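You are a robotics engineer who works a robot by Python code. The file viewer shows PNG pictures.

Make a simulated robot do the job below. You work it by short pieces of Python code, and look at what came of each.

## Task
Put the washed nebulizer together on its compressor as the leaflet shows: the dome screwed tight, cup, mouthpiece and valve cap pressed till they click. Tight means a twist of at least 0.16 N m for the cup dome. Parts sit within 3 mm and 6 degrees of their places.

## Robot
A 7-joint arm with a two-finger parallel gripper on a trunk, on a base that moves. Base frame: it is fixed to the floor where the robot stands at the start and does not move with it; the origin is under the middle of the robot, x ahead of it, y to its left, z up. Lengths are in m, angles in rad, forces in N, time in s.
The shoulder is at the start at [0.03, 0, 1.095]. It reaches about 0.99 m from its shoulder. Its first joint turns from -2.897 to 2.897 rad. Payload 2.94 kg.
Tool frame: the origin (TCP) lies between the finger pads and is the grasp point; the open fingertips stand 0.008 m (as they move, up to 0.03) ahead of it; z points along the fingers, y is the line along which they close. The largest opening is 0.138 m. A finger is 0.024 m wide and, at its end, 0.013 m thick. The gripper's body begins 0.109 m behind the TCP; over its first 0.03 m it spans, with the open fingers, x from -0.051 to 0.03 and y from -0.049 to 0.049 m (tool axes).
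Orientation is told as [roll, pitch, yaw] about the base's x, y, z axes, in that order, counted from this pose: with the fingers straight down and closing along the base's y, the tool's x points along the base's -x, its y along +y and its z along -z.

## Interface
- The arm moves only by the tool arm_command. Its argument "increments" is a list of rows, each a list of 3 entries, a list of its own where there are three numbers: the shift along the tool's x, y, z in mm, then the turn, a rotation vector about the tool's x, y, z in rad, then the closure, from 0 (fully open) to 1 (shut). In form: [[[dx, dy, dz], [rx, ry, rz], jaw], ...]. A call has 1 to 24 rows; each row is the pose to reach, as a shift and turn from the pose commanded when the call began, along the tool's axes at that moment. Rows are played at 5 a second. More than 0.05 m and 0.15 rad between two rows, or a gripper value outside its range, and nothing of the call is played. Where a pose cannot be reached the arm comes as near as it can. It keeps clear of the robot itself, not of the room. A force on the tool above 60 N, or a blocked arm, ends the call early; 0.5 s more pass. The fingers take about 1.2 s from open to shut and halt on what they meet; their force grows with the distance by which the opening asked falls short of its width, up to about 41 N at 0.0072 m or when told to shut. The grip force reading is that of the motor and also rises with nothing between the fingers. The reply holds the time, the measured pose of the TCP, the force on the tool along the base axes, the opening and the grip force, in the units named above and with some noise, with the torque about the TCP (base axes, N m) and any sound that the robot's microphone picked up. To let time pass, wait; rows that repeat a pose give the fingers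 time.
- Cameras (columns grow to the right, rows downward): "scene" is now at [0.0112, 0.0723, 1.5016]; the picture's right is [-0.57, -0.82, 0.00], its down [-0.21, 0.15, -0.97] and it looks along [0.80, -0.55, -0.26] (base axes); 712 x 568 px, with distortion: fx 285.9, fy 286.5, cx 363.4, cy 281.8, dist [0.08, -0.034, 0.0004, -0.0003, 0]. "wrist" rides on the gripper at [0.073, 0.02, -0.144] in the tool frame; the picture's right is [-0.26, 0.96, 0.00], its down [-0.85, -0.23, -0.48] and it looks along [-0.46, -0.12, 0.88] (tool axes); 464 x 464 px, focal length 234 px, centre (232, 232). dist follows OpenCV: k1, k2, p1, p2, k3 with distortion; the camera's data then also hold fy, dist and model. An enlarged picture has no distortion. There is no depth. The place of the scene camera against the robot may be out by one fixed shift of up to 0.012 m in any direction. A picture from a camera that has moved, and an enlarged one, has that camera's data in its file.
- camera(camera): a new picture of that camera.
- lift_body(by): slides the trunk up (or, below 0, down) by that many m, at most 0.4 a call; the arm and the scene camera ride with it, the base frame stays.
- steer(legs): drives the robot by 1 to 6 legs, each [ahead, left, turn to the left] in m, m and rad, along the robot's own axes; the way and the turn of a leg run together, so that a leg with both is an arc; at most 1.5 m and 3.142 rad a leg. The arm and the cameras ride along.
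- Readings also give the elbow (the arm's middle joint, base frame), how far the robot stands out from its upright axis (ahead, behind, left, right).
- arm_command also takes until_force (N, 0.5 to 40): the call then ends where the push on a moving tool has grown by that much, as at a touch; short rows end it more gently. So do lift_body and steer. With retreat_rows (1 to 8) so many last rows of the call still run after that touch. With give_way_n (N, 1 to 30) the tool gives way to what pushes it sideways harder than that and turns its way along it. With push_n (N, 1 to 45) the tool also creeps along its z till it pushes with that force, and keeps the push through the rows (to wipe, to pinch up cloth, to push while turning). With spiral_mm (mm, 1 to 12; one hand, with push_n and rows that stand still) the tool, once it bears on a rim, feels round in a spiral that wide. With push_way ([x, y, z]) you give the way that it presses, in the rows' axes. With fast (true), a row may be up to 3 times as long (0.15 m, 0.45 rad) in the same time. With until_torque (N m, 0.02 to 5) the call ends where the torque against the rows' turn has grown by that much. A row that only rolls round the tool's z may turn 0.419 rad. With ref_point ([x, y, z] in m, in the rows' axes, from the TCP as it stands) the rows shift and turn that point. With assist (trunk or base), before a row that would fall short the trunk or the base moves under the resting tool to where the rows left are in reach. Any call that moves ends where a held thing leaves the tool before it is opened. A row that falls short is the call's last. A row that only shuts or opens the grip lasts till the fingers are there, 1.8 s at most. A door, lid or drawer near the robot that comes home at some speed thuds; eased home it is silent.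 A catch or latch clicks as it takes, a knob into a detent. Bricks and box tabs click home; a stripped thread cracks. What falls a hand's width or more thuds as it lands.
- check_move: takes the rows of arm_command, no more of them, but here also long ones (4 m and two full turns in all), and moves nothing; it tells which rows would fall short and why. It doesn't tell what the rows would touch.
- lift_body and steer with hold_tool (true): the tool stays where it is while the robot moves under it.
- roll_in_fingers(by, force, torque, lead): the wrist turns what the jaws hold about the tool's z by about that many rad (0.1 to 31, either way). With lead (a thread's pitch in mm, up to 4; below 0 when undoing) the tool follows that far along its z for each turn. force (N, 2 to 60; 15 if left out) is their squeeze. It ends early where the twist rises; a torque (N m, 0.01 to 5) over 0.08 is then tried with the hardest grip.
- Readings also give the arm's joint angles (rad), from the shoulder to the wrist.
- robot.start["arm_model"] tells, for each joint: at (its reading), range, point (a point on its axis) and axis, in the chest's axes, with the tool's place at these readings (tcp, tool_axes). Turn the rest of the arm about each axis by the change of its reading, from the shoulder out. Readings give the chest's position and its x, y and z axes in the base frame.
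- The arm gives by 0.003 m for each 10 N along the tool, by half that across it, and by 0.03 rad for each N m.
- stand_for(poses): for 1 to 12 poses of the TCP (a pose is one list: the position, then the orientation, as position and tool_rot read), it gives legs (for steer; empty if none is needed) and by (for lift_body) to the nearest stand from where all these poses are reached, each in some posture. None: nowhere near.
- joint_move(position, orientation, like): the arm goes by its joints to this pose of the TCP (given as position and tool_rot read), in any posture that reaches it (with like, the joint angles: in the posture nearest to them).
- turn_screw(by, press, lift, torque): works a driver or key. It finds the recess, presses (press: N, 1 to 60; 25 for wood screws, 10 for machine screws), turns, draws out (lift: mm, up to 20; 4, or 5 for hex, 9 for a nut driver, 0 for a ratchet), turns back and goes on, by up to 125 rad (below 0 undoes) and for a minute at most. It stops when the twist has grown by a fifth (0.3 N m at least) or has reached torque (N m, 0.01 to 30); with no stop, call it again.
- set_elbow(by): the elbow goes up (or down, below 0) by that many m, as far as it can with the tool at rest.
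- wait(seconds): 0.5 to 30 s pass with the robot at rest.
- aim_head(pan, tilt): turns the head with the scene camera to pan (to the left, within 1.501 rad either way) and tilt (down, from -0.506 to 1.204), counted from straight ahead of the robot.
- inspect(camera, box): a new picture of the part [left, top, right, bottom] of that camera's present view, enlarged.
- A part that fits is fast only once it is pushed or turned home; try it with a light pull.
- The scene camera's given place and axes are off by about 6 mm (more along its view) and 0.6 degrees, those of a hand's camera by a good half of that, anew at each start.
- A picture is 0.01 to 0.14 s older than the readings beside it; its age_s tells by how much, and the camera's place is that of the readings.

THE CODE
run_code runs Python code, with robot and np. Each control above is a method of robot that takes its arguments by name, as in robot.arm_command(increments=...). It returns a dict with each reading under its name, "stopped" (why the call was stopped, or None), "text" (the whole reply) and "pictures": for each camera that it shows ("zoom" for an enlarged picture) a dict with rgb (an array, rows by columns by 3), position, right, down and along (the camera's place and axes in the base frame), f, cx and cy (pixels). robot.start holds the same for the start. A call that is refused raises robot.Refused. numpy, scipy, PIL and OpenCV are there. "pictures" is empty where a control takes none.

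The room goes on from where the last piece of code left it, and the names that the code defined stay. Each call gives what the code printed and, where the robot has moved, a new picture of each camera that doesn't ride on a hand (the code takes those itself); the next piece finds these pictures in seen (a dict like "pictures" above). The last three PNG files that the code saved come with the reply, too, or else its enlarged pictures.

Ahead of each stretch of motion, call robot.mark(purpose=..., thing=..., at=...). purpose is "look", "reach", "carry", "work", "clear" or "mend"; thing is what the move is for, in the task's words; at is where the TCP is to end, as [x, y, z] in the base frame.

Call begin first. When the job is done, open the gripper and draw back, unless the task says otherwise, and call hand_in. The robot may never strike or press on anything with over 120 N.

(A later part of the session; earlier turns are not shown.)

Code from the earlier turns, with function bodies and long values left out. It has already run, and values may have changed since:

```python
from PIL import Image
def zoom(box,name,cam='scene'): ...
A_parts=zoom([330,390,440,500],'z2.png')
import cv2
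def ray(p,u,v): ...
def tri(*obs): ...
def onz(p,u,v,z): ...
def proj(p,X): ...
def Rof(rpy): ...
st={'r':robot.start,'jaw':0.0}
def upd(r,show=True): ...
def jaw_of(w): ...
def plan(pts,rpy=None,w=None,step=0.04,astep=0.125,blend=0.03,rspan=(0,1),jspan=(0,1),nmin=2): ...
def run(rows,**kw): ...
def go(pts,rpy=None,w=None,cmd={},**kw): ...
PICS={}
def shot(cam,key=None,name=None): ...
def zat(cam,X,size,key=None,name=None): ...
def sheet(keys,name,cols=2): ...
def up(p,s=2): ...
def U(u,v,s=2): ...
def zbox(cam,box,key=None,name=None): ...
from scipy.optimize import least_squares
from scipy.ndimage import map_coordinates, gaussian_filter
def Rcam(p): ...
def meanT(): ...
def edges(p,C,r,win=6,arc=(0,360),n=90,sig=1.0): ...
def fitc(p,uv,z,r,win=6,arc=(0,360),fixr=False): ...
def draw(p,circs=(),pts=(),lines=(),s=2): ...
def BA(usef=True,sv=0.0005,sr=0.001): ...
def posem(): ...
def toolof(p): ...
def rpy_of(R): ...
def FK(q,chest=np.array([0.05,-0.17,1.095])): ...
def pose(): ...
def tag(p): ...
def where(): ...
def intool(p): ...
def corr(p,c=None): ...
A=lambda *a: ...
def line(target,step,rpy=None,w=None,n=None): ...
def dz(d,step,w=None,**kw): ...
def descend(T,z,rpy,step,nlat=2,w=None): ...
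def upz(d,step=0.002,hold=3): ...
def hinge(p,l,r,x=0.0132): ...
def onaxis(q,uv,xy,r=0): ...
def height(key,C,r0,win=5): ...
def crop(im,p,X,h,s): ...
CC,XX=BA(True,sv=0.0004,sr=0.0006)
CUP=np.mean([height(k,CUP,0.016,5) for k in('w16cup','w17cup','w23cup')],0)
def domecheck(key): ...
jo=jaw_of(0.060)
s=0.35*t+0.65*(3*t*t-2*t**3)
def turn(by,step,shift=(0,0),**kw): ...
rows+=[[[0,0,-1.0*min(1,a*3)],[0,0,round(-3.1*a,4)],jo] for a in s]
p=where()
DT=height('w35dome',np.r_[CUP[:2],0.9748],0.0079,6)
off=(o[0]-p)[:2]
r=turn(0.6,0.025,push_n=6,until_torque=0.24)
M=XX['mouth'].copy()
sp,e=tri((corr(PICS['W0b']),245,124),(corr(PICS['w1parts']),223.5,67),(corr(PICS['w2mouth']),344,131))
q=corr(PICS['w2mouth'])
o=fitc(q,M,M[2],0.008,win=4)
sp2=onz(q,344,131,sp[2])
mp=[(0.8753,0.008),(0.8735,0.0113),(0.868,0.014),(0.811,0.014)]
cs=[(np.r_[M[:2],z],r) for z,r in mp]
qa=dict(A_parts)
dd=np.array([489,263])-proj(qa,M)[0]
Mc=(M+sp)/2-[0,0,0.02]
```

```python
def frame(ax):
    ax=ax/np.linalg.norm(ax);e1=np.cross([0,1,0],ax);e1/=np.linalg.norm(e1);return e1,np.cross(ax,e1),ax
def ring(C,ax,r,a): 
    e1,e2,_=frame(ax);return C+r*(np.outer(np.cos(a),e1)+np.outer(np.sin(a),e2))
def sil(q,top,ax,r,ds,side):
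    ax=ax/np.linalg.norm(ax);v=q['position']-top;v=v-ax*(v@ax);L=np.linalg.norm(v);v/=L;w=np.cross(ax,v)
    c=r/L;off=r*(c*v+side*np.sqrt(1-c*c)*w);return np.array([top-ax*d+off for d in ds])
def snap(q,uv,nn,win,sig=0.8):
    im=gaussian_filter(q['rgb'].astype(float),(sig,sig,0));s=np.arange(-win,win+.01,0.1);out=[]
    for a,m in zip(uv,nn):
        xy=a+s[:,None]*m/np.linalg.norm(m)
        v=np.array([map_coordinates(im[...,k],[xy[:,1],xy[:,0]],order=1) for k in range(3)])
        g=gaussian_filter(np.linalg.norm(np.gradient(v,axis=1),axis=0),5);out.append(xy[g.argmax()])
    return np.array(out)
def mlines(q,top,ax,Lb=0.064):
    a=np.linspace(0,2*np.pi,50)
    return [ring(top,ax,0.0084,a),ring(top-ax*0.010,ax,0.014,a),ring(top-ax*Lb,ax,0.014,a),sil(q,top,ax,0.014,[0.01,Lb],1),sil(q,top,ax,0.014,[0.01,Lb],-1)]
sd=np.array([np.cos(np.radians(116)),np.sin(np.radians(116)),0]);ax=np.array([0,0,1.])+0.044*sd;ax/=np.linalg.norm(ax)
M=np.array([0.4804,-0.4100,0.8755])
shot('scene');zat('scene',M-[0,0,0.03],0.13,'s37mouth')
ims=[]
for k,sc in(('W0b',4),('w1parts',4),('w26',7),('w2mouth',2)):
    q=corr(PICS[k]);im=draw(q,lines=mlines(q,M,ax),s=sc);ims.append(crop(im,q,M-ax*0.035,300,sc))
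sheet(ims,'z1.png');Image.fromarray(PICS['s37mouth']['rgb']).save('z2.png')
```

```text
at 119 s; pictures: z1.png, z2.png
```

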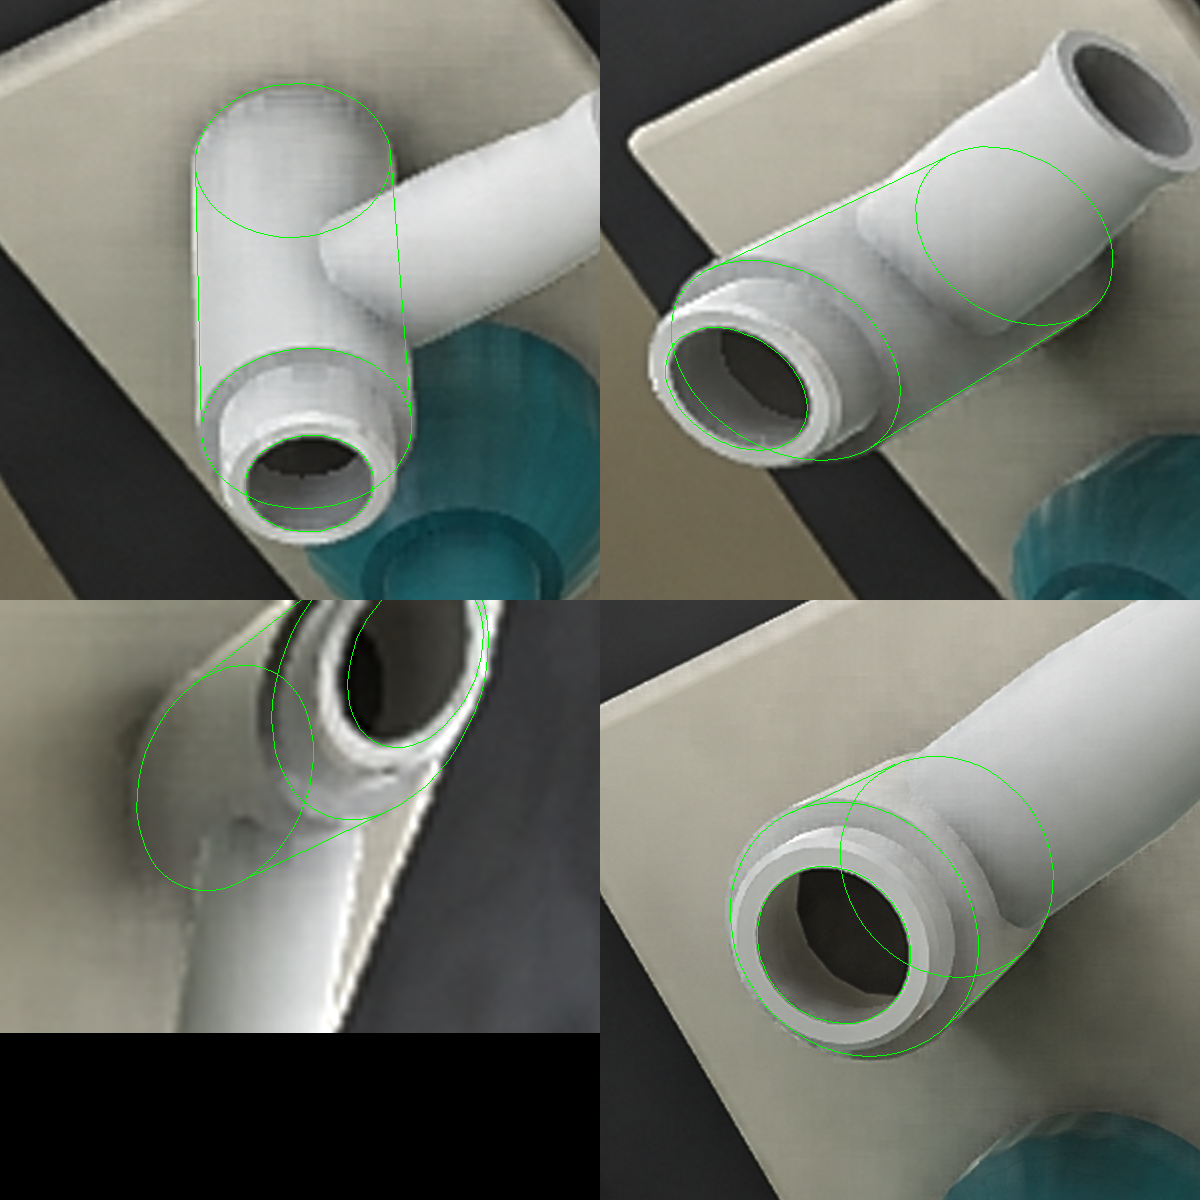

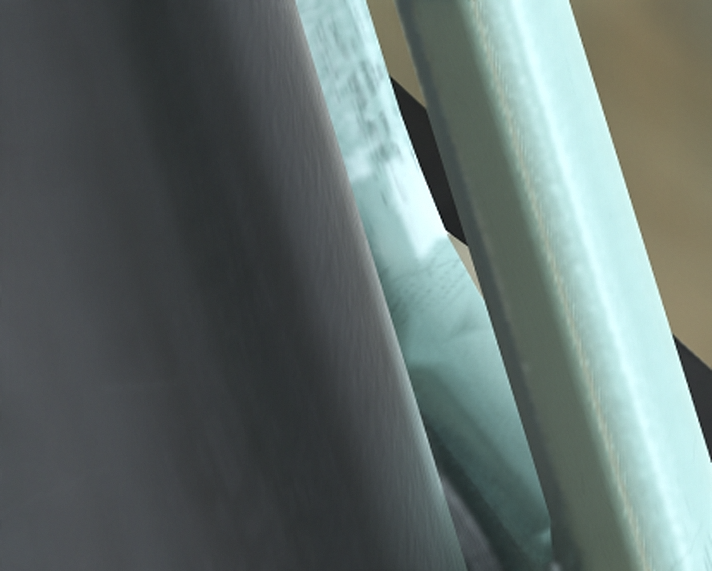

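```python
E=[]
for k,side,rng in(('W0b',1,(0.012,0.06)),('W0b',-1,(0.012,0.06)),('w1parts',1,(0.012,0.045)),('w1parts',-1,(0.012,0.045))):
    q=corr(PICS[k]);ds=np.linspace(*rng,16);uv=proj(q,sil(q,M,ax,0.0145,ds,side));nn=proj(q,sil(q,M,ax,0.015,ds,side))-uv
    E+=[(k,ray(q,*e)) for e in snap(q,uv,nn,1.6)]
def resf(v):
    a=np.r_[v[:2],1];a/=np.linalg.norm(a);o=[]
    for k,(c,d) in E:
        n=np.cross(a,d);n/=np.linalg.norm(n);t=M+(np.r_[v[3:5],0] if k=='W0b' else np.r_[v[5:7],0]);o.append((abs((t-c)@n)-v[2])*1e3)
    return np.r_[o,v[3:]*200]
s_=least_squares(resf,np.r_[ax[:2],0.0145,0,0,0,0],loss='cauchy',f_scale=0.1,x_scale=1e-3);print(s_.x,ax,np.median(abs(s_.fun)))
tilt=s_.x[:2]@sd[:2];print('tilt',tilt);tilt=float(np.clip((tilt+0.044)/2,0.035,0.055))
ax=np.array([0,0,1.])+tilt*sd;ax/=np.linalg.norm(ax)
zt=-ax;xt=sd-zt*(sd@zt);xt/=np.linalg.norm(xt);Rg=np.c_[xt,np.cross(zt,xt),zt];rg=rpy_of(Rg);G=M-ax*0.019;print(rg,G)
robot.mark(purpose='clear',thing='dome',at=[CUP[0],CUP[1],1.03])
j=st['jaw']
r=run([[[0,0,1.5],[0,0,0],j],[[0,0,1.5],[0,0,0],j],[[0,0,1.5],[0,0,0],jaw_of(0.049)],[[0,0,1.5],[0,0,0],jaw_of(0.06)]])
assert 'heard' not in r
zbox('wrist',[160,150,330,320],'w38dome');DT=height('w38dome',np.r_[CUP[:2],0.9755],0.0079,6);print('dome top',DT)
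p=pose()[0]
rows=plan([[p[0],p[1],1.04],G+ax*0.17,G],rg,0.054,blend=0.035,step=0.03,rspan=(0.22,0.75),jspan=(0.3,0.6))
print(len(rows),robot.check_move(increments=rows)['text'])
robot.mark(purpose='reach',thing='mouthpiece',at=G.tolist())
run(rows);where()
zbox('wrist',[130,100,330,300],'w39mouth')
q=corr(PICS['w39mouth']);o=fitc(q,M,M[2],0.0084,win=4);print(o)
Image.fromarray(draw(q,lines=mlines(q,M,ax),pts=[sp])).save('z1.png')
```

```text
[-0.011   0.0382  0.0146 -0.0001  0.      0.0008 -0.0024] [-0.0193  0.0395  0.999 ] 0.06557946755706648
tilt 0.03919631754261763
[ 0.     -0.0416 -1.117 ] [ 0.4807 -0.4107  0.8565]
time: 120.3 | position: [0.5068, -0.225, 0.9508] | tool_rot: [-0.005, -0.001, -0.726] | ft_force: [0.2, 0.8, -0.2] | mean force: [-0.01, 0.15, 0.73] | moment: [-0.01, 0.01, -0.01] | width: 0.0599 | finger_force: 0.1 | joint angles: [-0.257, 0.346, -0.445, 1.967, 0.183, 0.873, 0.44] | joints allow a turn about the tool's z of: [3.316, -4.538] | stopped: None
dome top [ 0.5083 -0.2259  0.9739]
19 every row is in reach
time: 124.5 | position: [0.4803, -0.412, 0.8557] | tool_rot: [0.001, -0.041, -1.119] | ft_force: [0.4, -0.2, 0.0] | moment: [0.01, 0.02, 0.01] | width: 0.0539 | finger_force: 0.0 | joint angles: [0.147, 0.599, -0.476, 1.937, 0.4, 0.661, 0.257] | joints allow a turn about the tool's z of: [3.316, -4.538] | stopped: None
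fk [ 0.4804 -0.4111  0.8557] [ 0.003  -0.0415 -1.1193] | cam-fk [ 1.7 -0.6  0.3] [-2.   0.7  0.7] | meas-fk [-0.1 -0.9 -0. ] [-2.   0.5  0.3]
(array([ 0.4801, -0.4093,  0.8755]), np.float64(0.008401674465838331), array([254.4228, 318.1659]), 0.08136226010228842)
at 124 s; pictures: scene, z1.png
```

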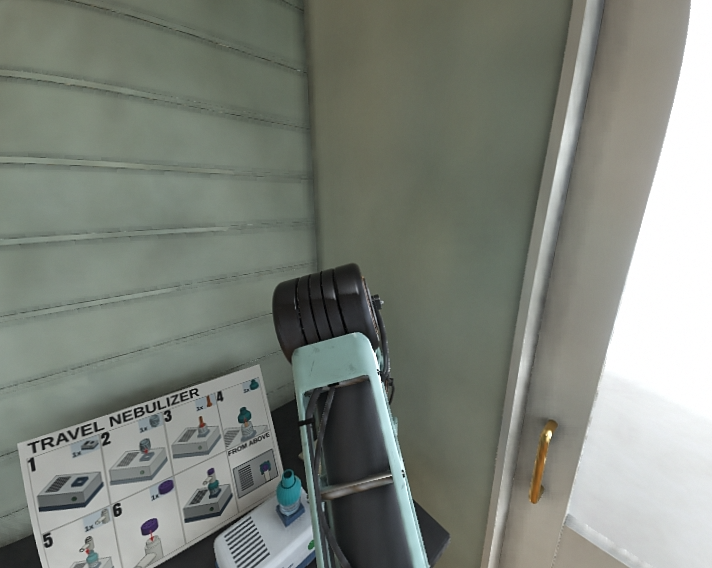

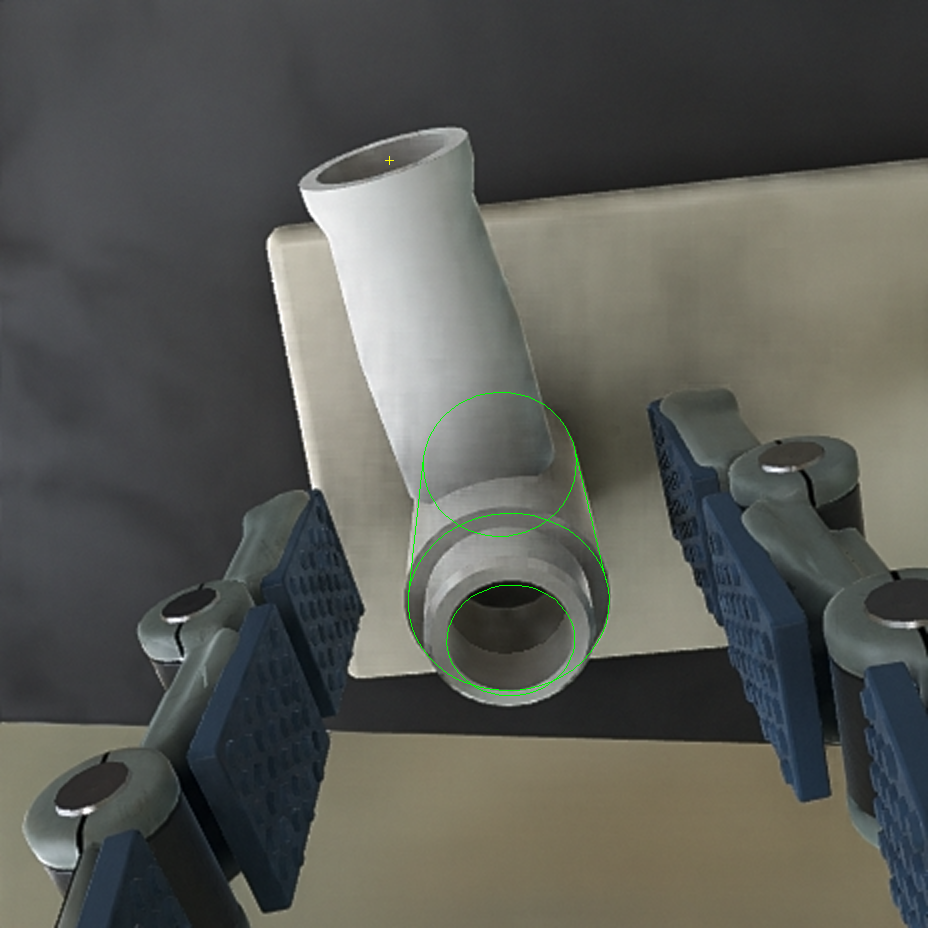

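```python
zat('wrist',M-ax*0.008,0.045,'w39top');zat('wrist',sp,0.04,'w39sp')
shot('scene');zat('scene',CUP+[0,0,0.0],0.13,'s39','z3.png')
p=pose()[0]
go([[p[0]+0.0001,p[1]+0.0008,p[2]+0.0003]],None,0.022,nmin=5);where()
zat('wrist',M-ax*0.008,0.045,'w40top');zat('wrist',sp,0.04,'w40sp')
sheet([draw(corr(PICS[k]),lines=mlines(corr(PICS[k]),M,ax)) for k in('w39top','w40top')],'z1.png')
sheet([draw(corr(PICS[k]),pts=[sp],s=1) for k in('w39sp','w40sp')],'z2.png')
```

```text
time: 126.8 | position: [0.4809, -0.4107, 0.857] | tool_rot: [0.003, -0.041, -1.119] | ft_force: [0.7, 0.2, 0.5] | moment: [0.0, -0.01, -0.02] | width: 0.0287 | finger_force: 38.4 | joint angles: [0.126, 0.602, -0.503, 1.936, 0.422, 0.67, 0.239] | joints allow a turn about the tool's z of: [3.316, -4.538] | stopped: None
fk [ 0.4806 -0.4111  0.8574] [ 0.0034 -0.0412 -1.1191] | cam-fk [ 1.2  0.9 -0.5] [-0.8  0.6 -1. ] | meas-fk [ 0.3  0.4 -0.4] [-0.4  0.2  0.1]
at 127 s; pictures: scene, z3.png, z1.png, z2.png
```

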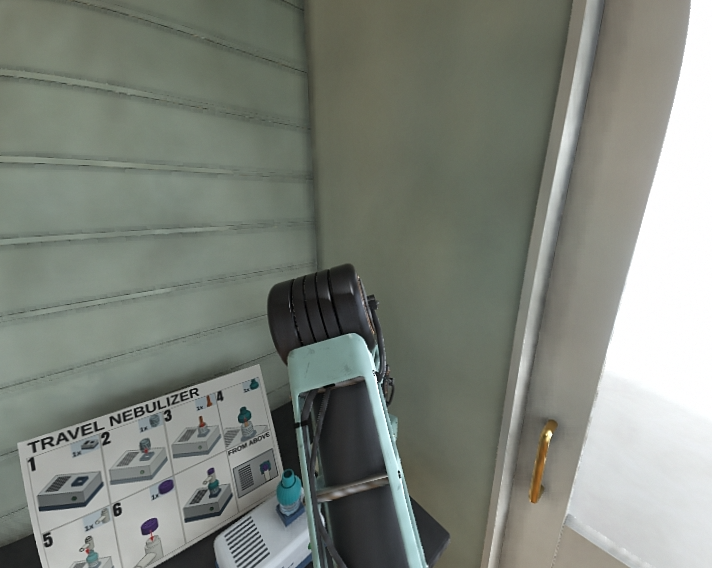

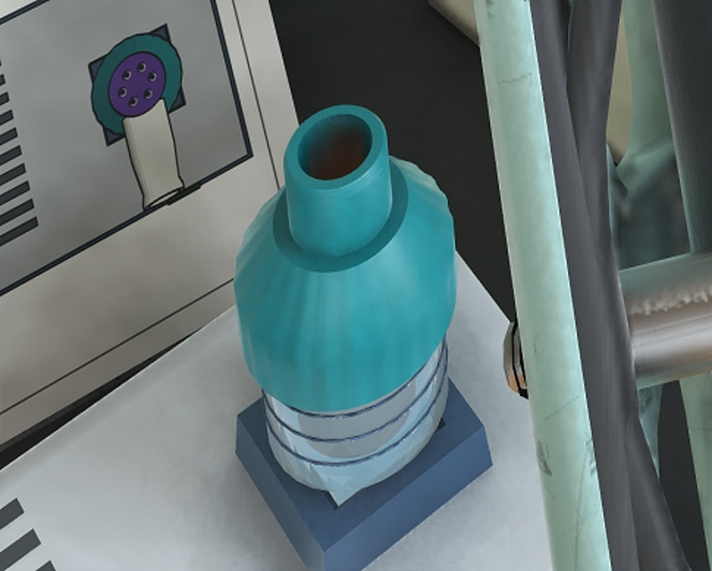

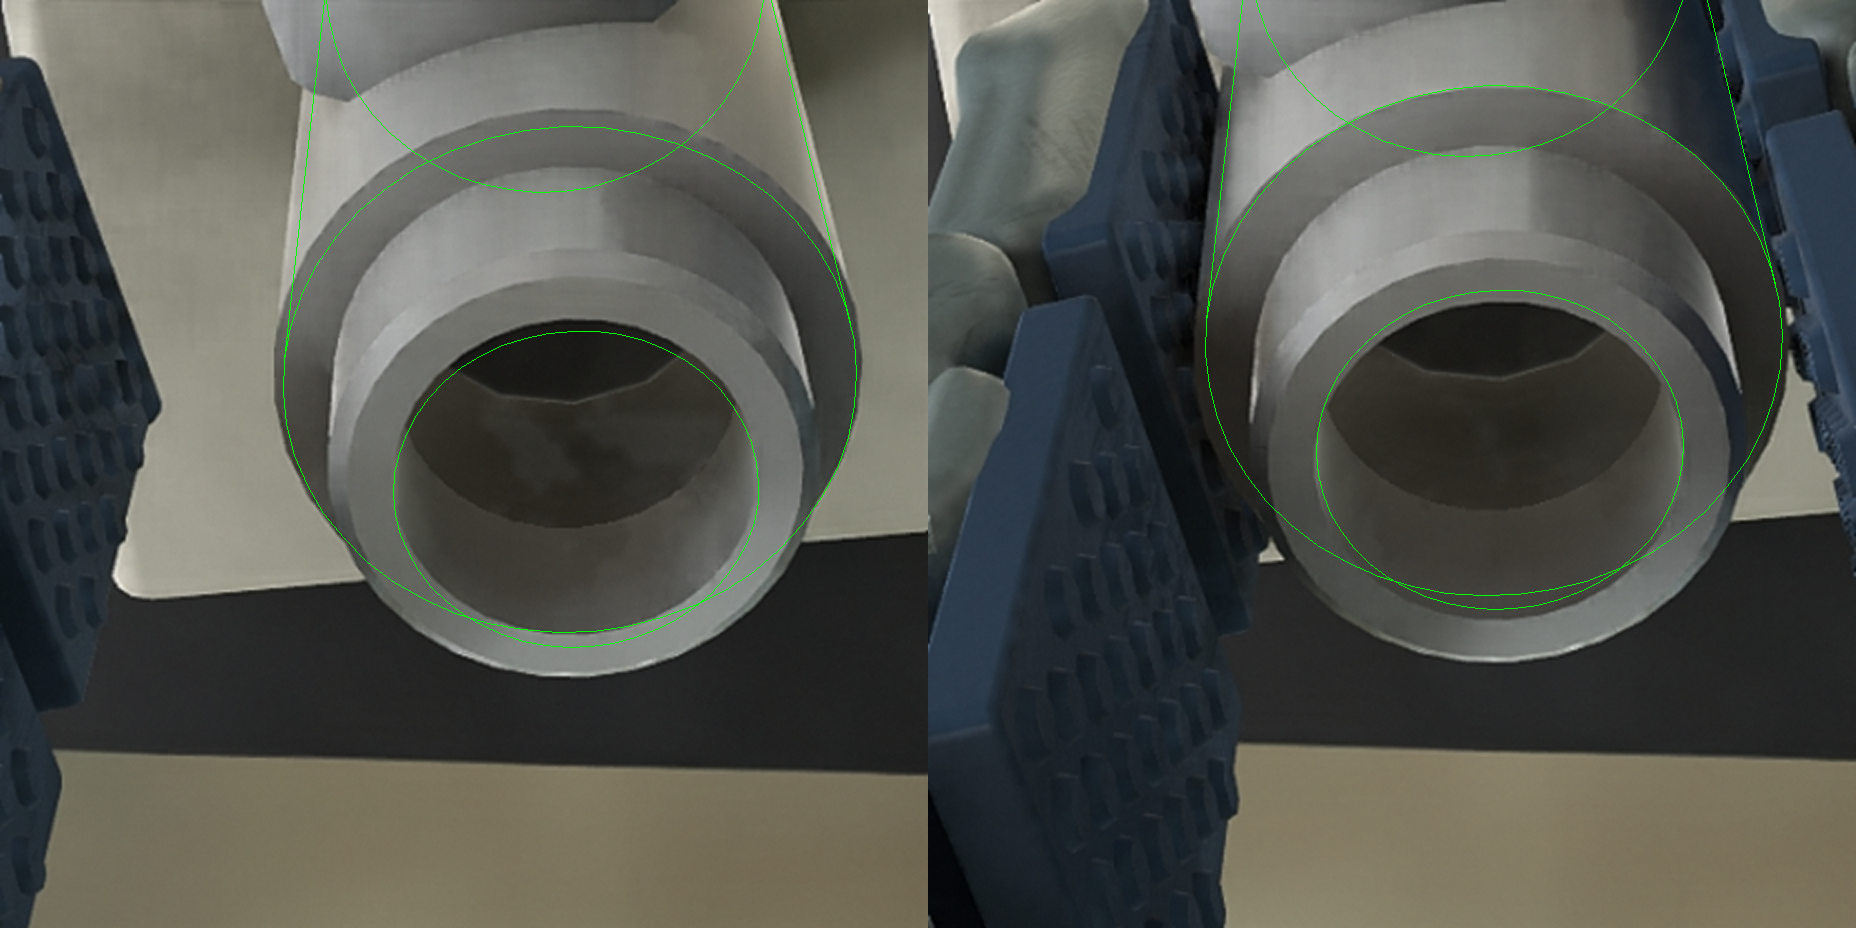

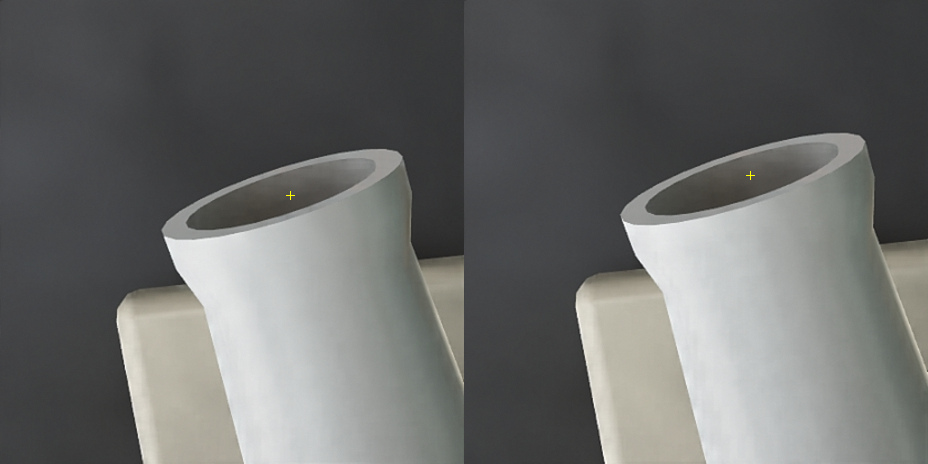

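```python
p=pose()[0]
robot.mark(purpose='carry',thing='mouthpiece',at=[CUP[0],CUP[1],1.045])
rows=plan([[p[0],p[1],1.06],[CUP[0],CUP[1]-0.003,1.06],[CUP[0],CUP[1],1.045]],[0,0,0.146],None,blend=0.07,step=0.032,astep=0.13,rspan=(0.15,0.97))
print(len(rows),robot.check_move(increments=rows)['text'])
run(rows);where()
p40,R40=PICS['w40top']['fk'];M_t=R40.T@(M-p40);sp_t=R40.T@(sp-p40);p,R=pose();print(M_t,sp_t)
zat('wrist',p+R@(M_t+[0,0,0.008]),0.045,'w41top');zat('wrist',p+R@sp_t,0.04,'w41sp')
zbox('wrist',[130,100,330,300],'w41mouth');q=corr(PICS['w41mouth'])
DT=np.array([0.5075,-0.2242,0.9752])
Image.fromarray(draw(q,[(DT,0.0105),(DT-[0,0,0.047],0.0233)],lines=mlines(q,p+R@M_t,-R[:,2]),pts=[XX[n] for n in('s1','s2','s1b','s2b','g1')])).save('z1.png')
shot('scene');zat('scene',CUP+[0,0,0.06],0.18,'s41','z2.png')
```

```text
16 every row is in reach
time: 130.3 | position: [0.5084, -0.2215, 1.0432] | tool_rot: [0.002, 0.0, 0.146] | ft_force: [0.0, 0.5, -0.3] | moment: [-0.04, 0.01, 0.0] | width: 0.0287 | finger_force: 38.0 | joint angles: [-0.122, 0.201, -0.279, 1.836, 0.065, 1.114, -0.326] | joints allow a turn about the tool's z of: [4.189, -2.793] | stopped: None
fk [ 0.5085 -0.2222  1.0444] [0.0034 0.     0.1456] | cam-fk [ 1.9  0.6 -1.8] [-0.4 -1.5  1. ] | meas-fk [-0.1  0.7 -1.2] [-1.4 -0.   0.4]
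[ 0.0003  0.0004 -0.0182] [0.059  0.0004 0.0014]
at 130 s; pictures: scene, z1.png, z2.png
```

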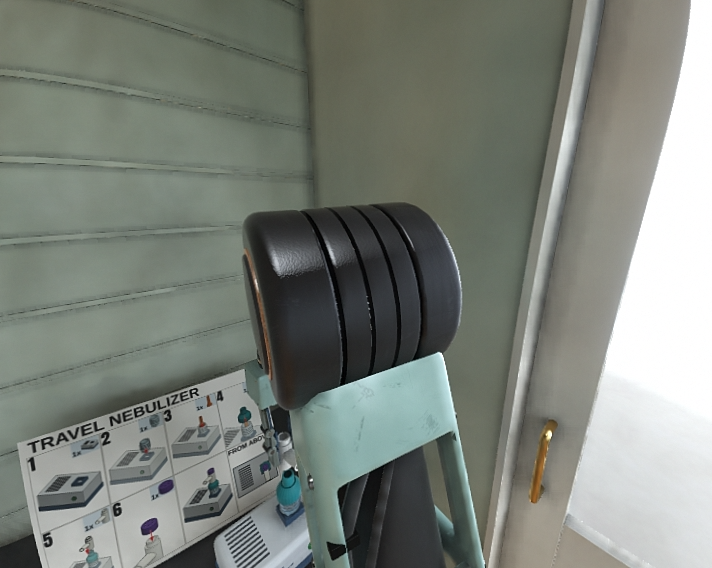

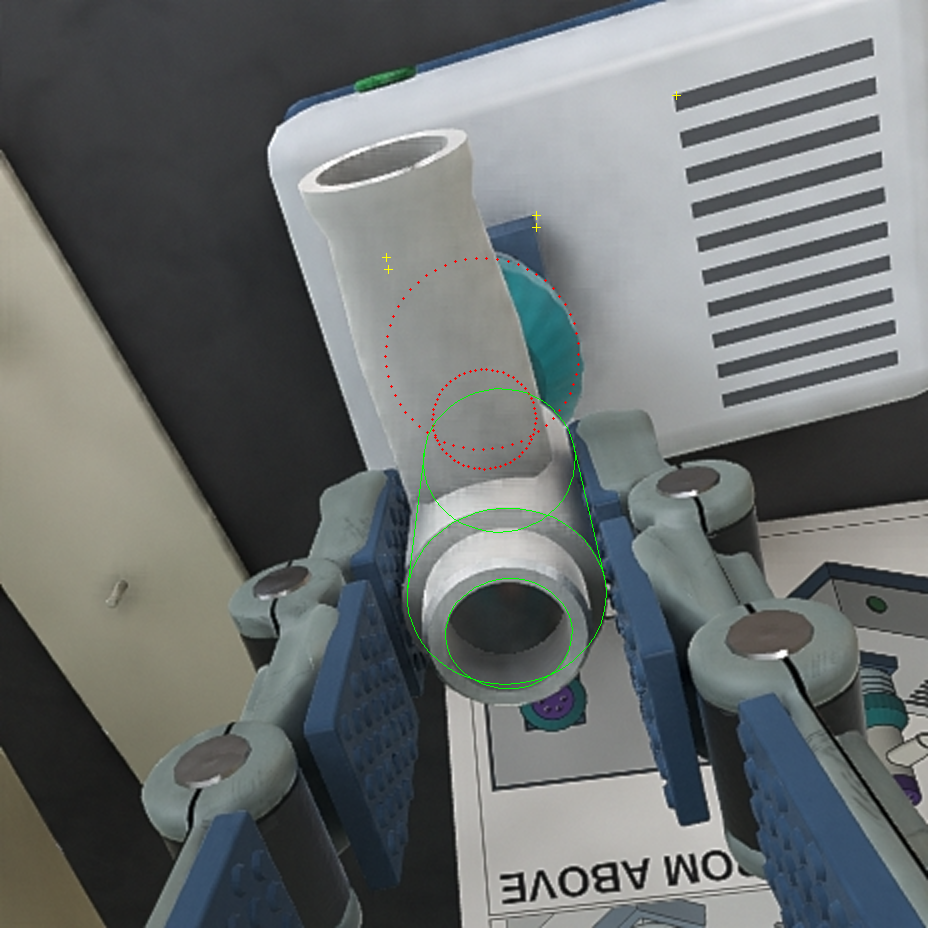

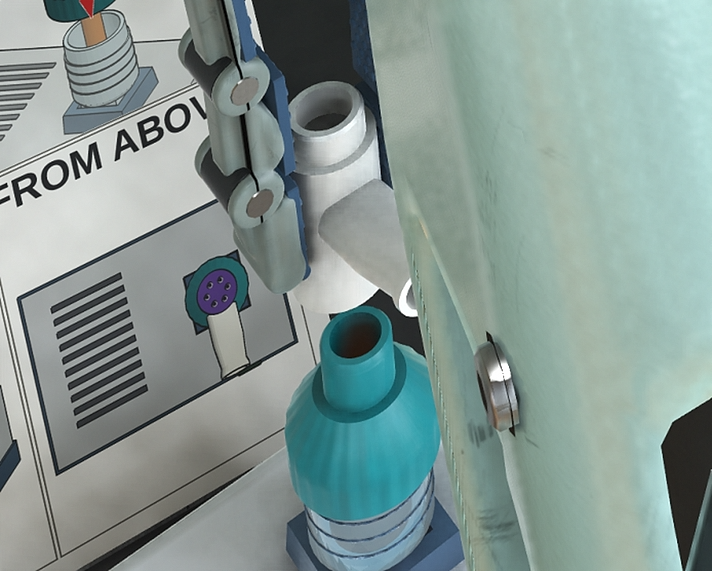

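```python
p,R=pose();q=corr(PICS['w41top']);o=fitc(q,p+R@M_t,(p+R@M_t)[2]+0.0006,0.0084,win=7);print(o)
M_t=R.T@(o[0]-p);print('M_t',M_t)
q=corr(PICS['w41mouth']);tip=onz(q,*U(383,161),(p+R@sp_t)[2]+0.0006);d=tip-o[0];print('spout',np.degrees(np.arctan2(-d[1],-d[0])),np.linalg.norm(d[:2]))
g={n:onz(q,*U(*uv),XX[n][2]) for n,uv in(('g1',(675,95)),('g2',(872,38)),('g3',(898,364)),('g4',(724,409)),('s2b',(535,214)))}
for n in g:print(n,(g[n]-XX[n])*1e3)
for a,b in(('g4','g1'),('g3','g2')):d=g[a]-g[b];print(np.degrees(np.arctan2(d[1],d[0])))
def ell(k,approx):
    z=PICS[k];return z['f']
for k,l,r_ in(('w39sp',(162,233),(403,156)),('w40sp',(157,218),(402,141))):
    q=corr(intool(PICS[k]));a=onz(q,*l,0.001);b=onz(q,*r_,0.001);print(k,(a+b)/2,np.linalg.norm(a-b))
for k in('w39top','w40top','w41top'):
    q=corr(intool(PICS[k]));print(k,fitc(q,M_t,M_t[2],0.0084,win=4)[:2],fitc(q,M_t,M_t[2]+0.010,0.0144,win=4,arc=(-85,110))[:2])
sheet([PICS['w40sp']['rgb'],PICS['w41sp']['rgb'],PICS['w40top']['rgb'],PICS['w41top']['rgb']],'z1.png')
```

```text
(array([ 0.5084, -0.222 ,  1.0632]), np.float64(0.008353545234584496), array([280.6914, 248.5647]), 0.01646467230864441)
M_t [ 0.0001  0.0002 -0.0188]
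spout 8.698263337581535 0.058740251111057115
g1 [ 0.0783 -0.2604  0.    ]
g2 [ 0.2882 -0.7094  0.    ]
g3 [ 0.5213 -0.9483  0.    ]
g4 [ 0.3259 -0.5793  0.    ]
s2b [-0.1842 -0.3269  0.    ]
7.860050893253838
8.023468452494601
w39sp [ 0.0589 -0.0002  0.001 ] 0.021936161805442576
w40sp [ 0.0588 -0.0003  0.001 ] 0.021964867863229067
w39top (array([ 0.0002,  0.0005, -0.0188]), np.float64(0.008408092111999646)) (array([ 0.0002,  0.0005, -0.0088]), np.float64(0.014424291994031266))
w40top (array([ 0.0001,  0.0002, -0.0188]), np.float64(0.008389933107271588)) (array([-0.    ,  0.0002, -0.0088]), np.float64(0.014525497757734289))
w41top (array([ 0.0001,  0.0002, -0.0188]), np.float64(0.008361556460369995)) (array([-0.    ,  0.0002, -0.0088]), np.float64(0.014515321275778202))
at 130 s; pictures: z1.png
```

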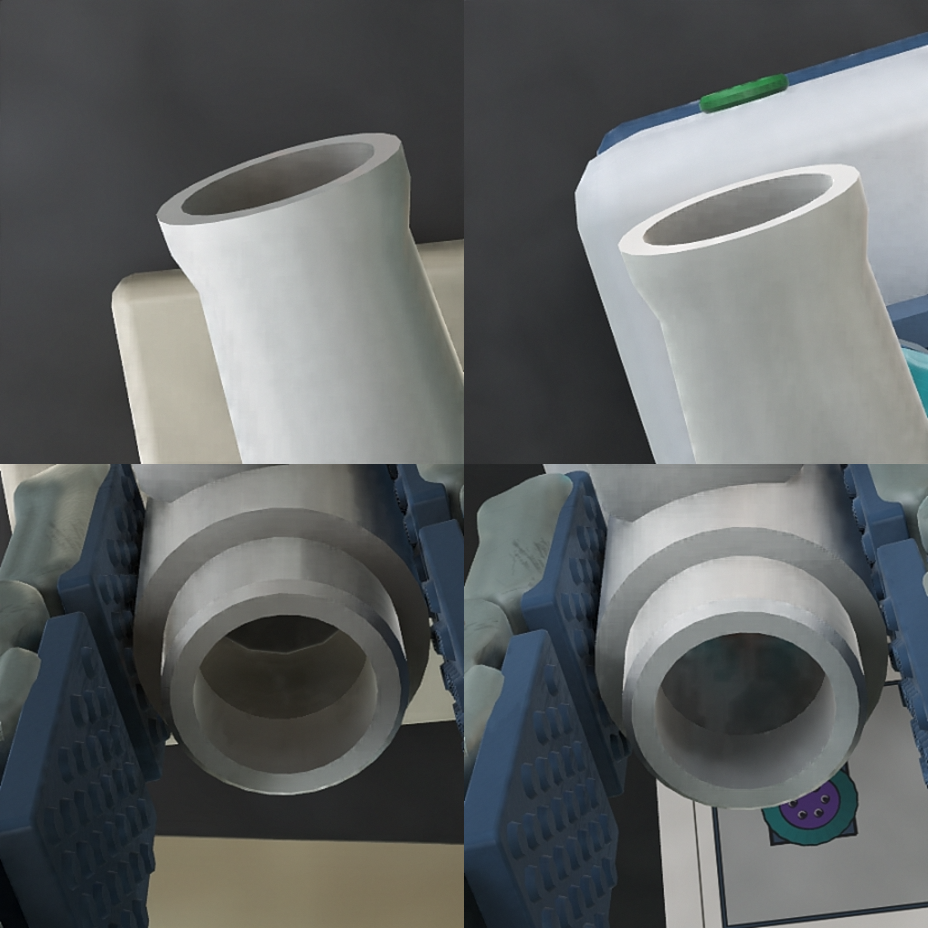

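```python
DT=np.array([0.5073,-0.2239,0.9752])
p=pose()[0];T=p[:2]+[-0.0011,-0.0022]
robot.mark(purpose='carry',thing='mouthpiece',at=[*T,1.024])
r=run(descend(T,1.024,[0.002,0,0.14],0.005,nlat=3),until_force=3);where()
def locate(key,names=('g1','g2','g3','g4','s2b')):
    q=corr(PICS[key]);gray=cv2.cvtColor(q['rgb'],cv2.COLOR_RGB2GRAY);out={}
    for n in names:
        uv=proj(q,XX[n]).astype(np.float32)
        if uv.min()<6 or uv.max()>457: continue
        c=cv2.cornerSubPix(gray,uv.reshape(-1,1,2).copy(),(3,3),(-1,-1),(3,40,0.01))[0,0];out[n]=((onz(q,*c,XX[n][2])-XX[n])[:2]*1e3).round(2)
    return out
zbox('wrist',[130,100,330,300],'w42mouth');q=corr(PICS['w42mouth']);p,R=pose()
print('bottom',p+R@(M_t+[0,0,0.064]),locate('w42mouth'))
zat('wrist',DT+[-0.005,0.012,-0.04],0.06,'w42dome');q2=corr(PICS['w42dome'])
Image.fromarray(draw(q2,[(DT,0.0105),(DT-[0,0,0.016],0.0145),(DT-[0,0,0.047],0.0233)],lines=mlines(q2,p+R@M_t,-R[:,2]),pts=[XX[n] for n in('s1','s2','s1b','s2b','g1')])).save('z1.png')
shot('scene');zat('scene',CUP+[0,0,0.05],0.14,'s42','z2.png')
```

```text
time: 131.7 | position: [0.5079, -0.2252, 1.0237] | tool_rot: [-0.005, 0.006, 0.137] | ft_force: [0.6, -0.4, -1.2] | moment: [0.01, 0.04, 0.01] | width: 0.0287 | finger_force: 38.0 | joint angles: [-0.117, 0.222, -0.279, 1.871, 0.065, 1.061, -0.325] | joints allow a turn about the tool's z of: [4.189, -2.793] | stopped: None
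fk [ 0.507  -0.2256  1.0243] [-0.0029  0.0042  0.1376] | cam-fk [0.5 0.  1.5] [ 0.   1.  -0.2] | meas-fk [ 0.9  0.4 -0.6] [-2.1  1.8 -0.6]
bottom [ 0.5067 -0.2255  0.979 ] {'g1': array([ 0.51, -0.3 ]), 'g4': array([ 0.22, -0.16]), 's2b': array([ 0.51, -0.38])}
at 132 s; pictures: scene, z1.png, z2.png
```

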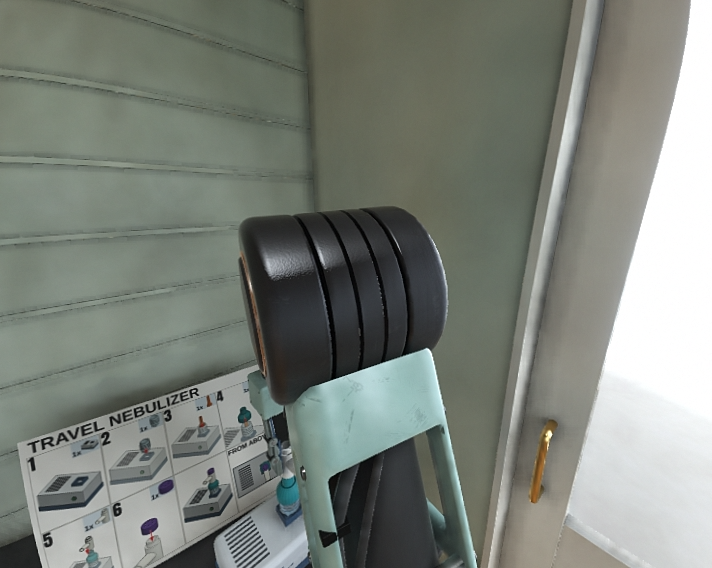

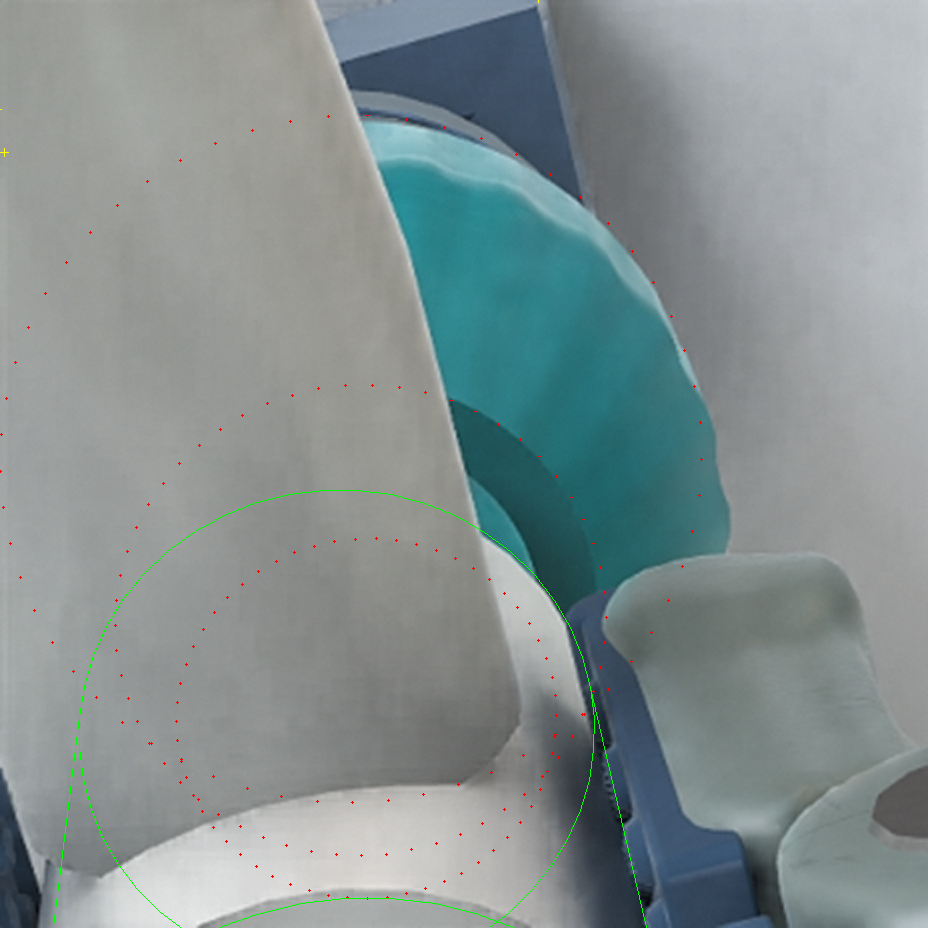

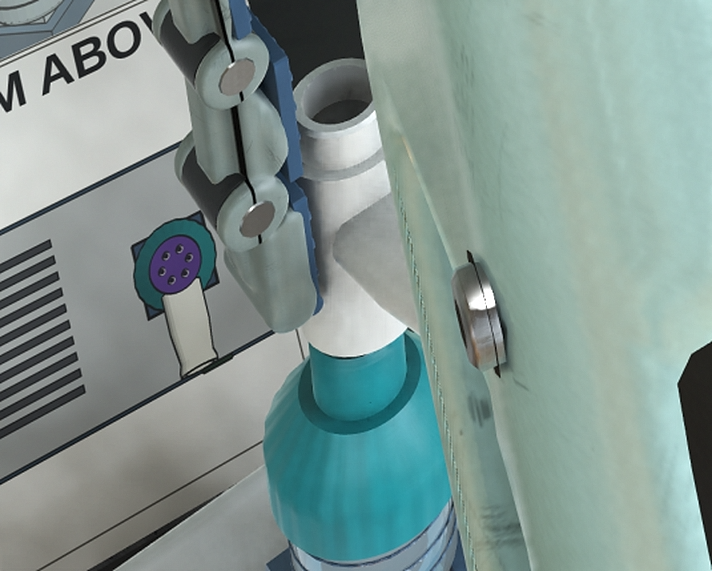

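```python
p=pose()[0];T=p[:2]+[0.0006,0.0008]
robot.mark(purpose='work',thing='mouthpiece',at=[*T,1.004])
r=run(descend(T,1.002,None,0.0013,nlat=2),until_force=4);where()
def mcheck(key):
    zbox('wrist',[130,100,330,300],key+'mouth');p,R=pose()
    print('bottom',p+R@(M_t+[0,0,0.064]),locate(key+'mouth'))
    zat('wrist',p+R@(M_t+[0,0,0.008]),0.045,key+'top');print('in hand',fitc(corr(intool(PICS[key+'top'])),M_t,M_t[2],0.0084,win=5)[:2])
    zat('wrist',DT+[-0.005,0.012,-0.04],0.06,key+'dome');q2=corr(PICS[key+'dome'])
    Image.fromarray(draw(q2,[(DT,0.0105),(DT-[0,0,0.016],0.0145),(DT-[0,0,0.047],0.0233)],lines=mlines(q2,p+R@M_t,-R[:,2]),pts=[XX[n] for n in('s1','s2','s1b','s2b','g1')])).save('z1.png')
    shot('scene');zat('scene',CUP+[0,0,0.04],0.14,'s'+key[1:],'z2.png')
mcheck('w43')
```

```text
time: 134.6 | position: [0.5072, -0.225, 1.0114] | tool_rot: [-0.001, 0.006, 0.139] | ft_force: [-1.6, 1.1, -1.0] | moment: [0.04, 0.03, -0.01] | width: 0.0287 | finger_force: 38.2 | joint angles: [-0.117, 0.239, -0.276, 1.887, 0.072, 1.031, -0.326] | joints allow a turn about the tool's z of: [4.189, -2.793] | stopped in row 12: the force on the tool changed by as much as was asked; the commanded pose now lies on the row's line, as far along as the tool got | stopped: stopped in row 12: the force on the tool changed by as much as was asked; the commanded pose now lies on the row's line, as far along as the tool got
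fk [ 0.5075 -0.2237  1.012 ] [-0.0012  0.0061  0.1371] | cam-fk [1.3 0.2 1.2] [-0.7  0.9 -0.1] | meas-fk [-0.3 -1.3 -0.6] [ 0.2 -0.1  1.9]
bottom [ 0.5071 -0.2235  0.9667] {'g1': array([-0.17,  0.06]), 'g4': array([-0.42,  0.33]), 's2b': array([-0.28,  0.13])}
in hand (array([ 0.0001,  0.0003, -0.0188]), np.float64(0.008348547567515031))
at 135 s; pictures: scene, z1.png, z2.png
```

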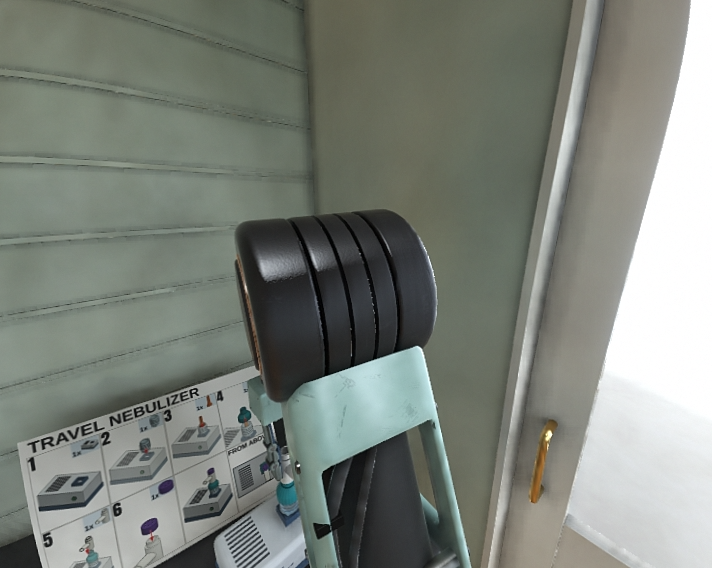

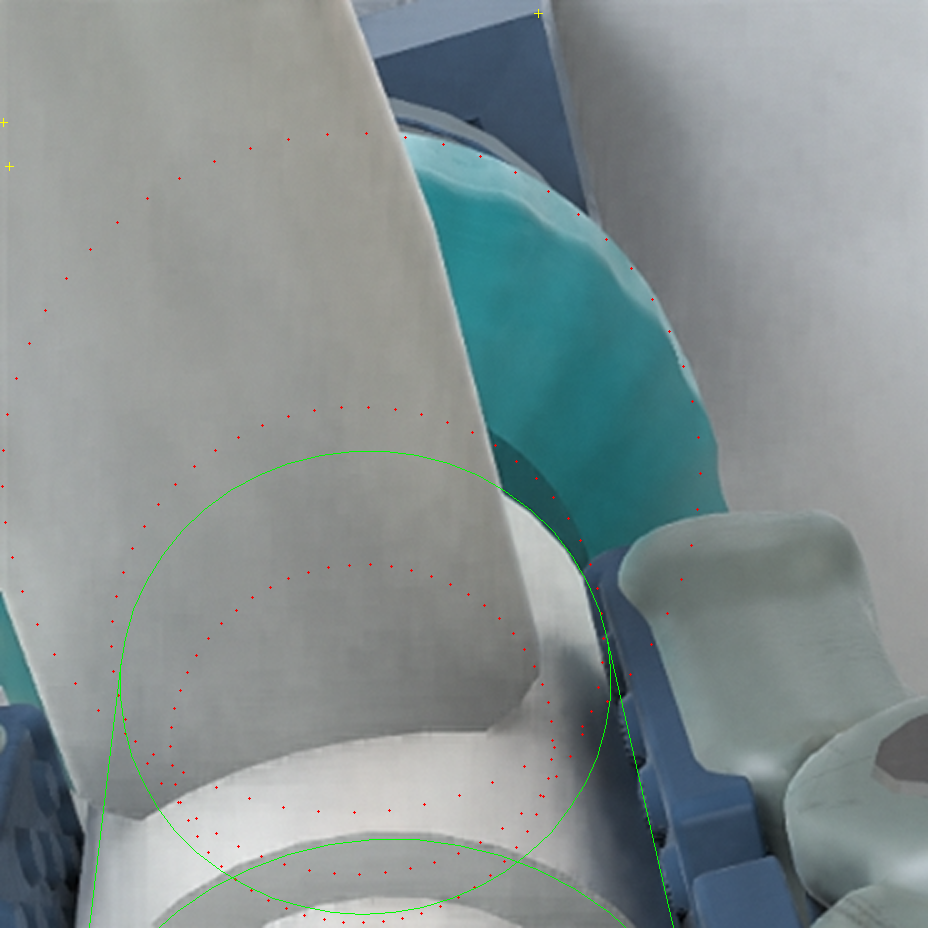

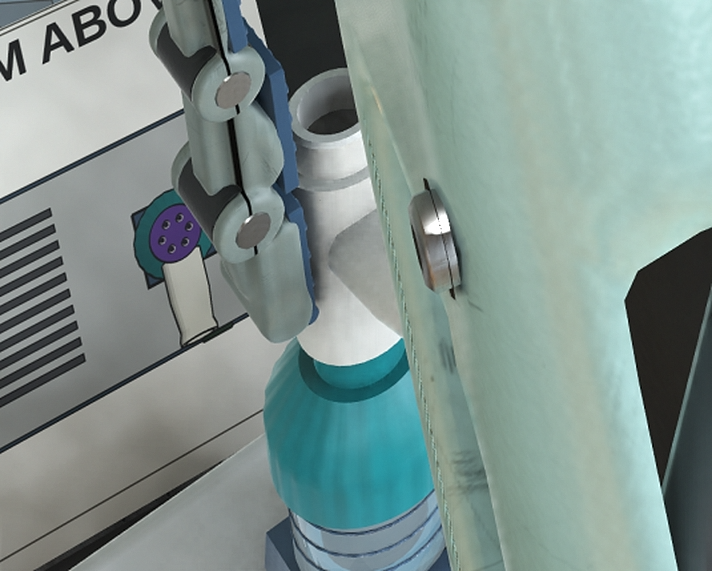

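```python
p=pose()[0]
rows=descend(p[:2]+[-0.0002,0.0001],0.998,None,0.0009);rows+=[rows[-1]]*2
r=run(rows,until_force=22);where()
mcheck('w44')
```

```text
time: 138.4 | position: [0.5078, -0.2254, 1.0015] | tool_rot: [-0.001, 0.0, 0.137] | ft_force: [0.5, 2.3, 7.8] | mean force: [-0.42, 1.57, 7.6] | moment: [0.14, -0.01, 0.01] | width: 0.0287 | finger_force: 37.6 | joint angles: [-0.112, 0.251, -0.274, 1.904, 0.079, 0.998, -0.335] | joints allow a turn about the tool's z of: [4.189, -2.793] | heard: snap | stopped: None
fk [ 0.5082 -0.2244  1.0015] [-0.0007  0.0012  0.1383] | cam-fk [-0.9 -0.1  0.4] [ 0.6 -0.6 -1.3] | meas-fk [-0.4 -1.  -0. ] [-0.3 -1.2 -1.3]
bottom [ 0.508  -0.2242  0.9563] {'g1': array([ 0.81, -0.78]), 'g4': array([ 0.27, -0.61]), 's2b': array([ 0.74, -0.68])}
in hand (array([ 0.    ,  0.0002, -0.0188]), np.float64(0.008368065746084842))
at 138 s; pictures: scene, z1.png, z2.png
```

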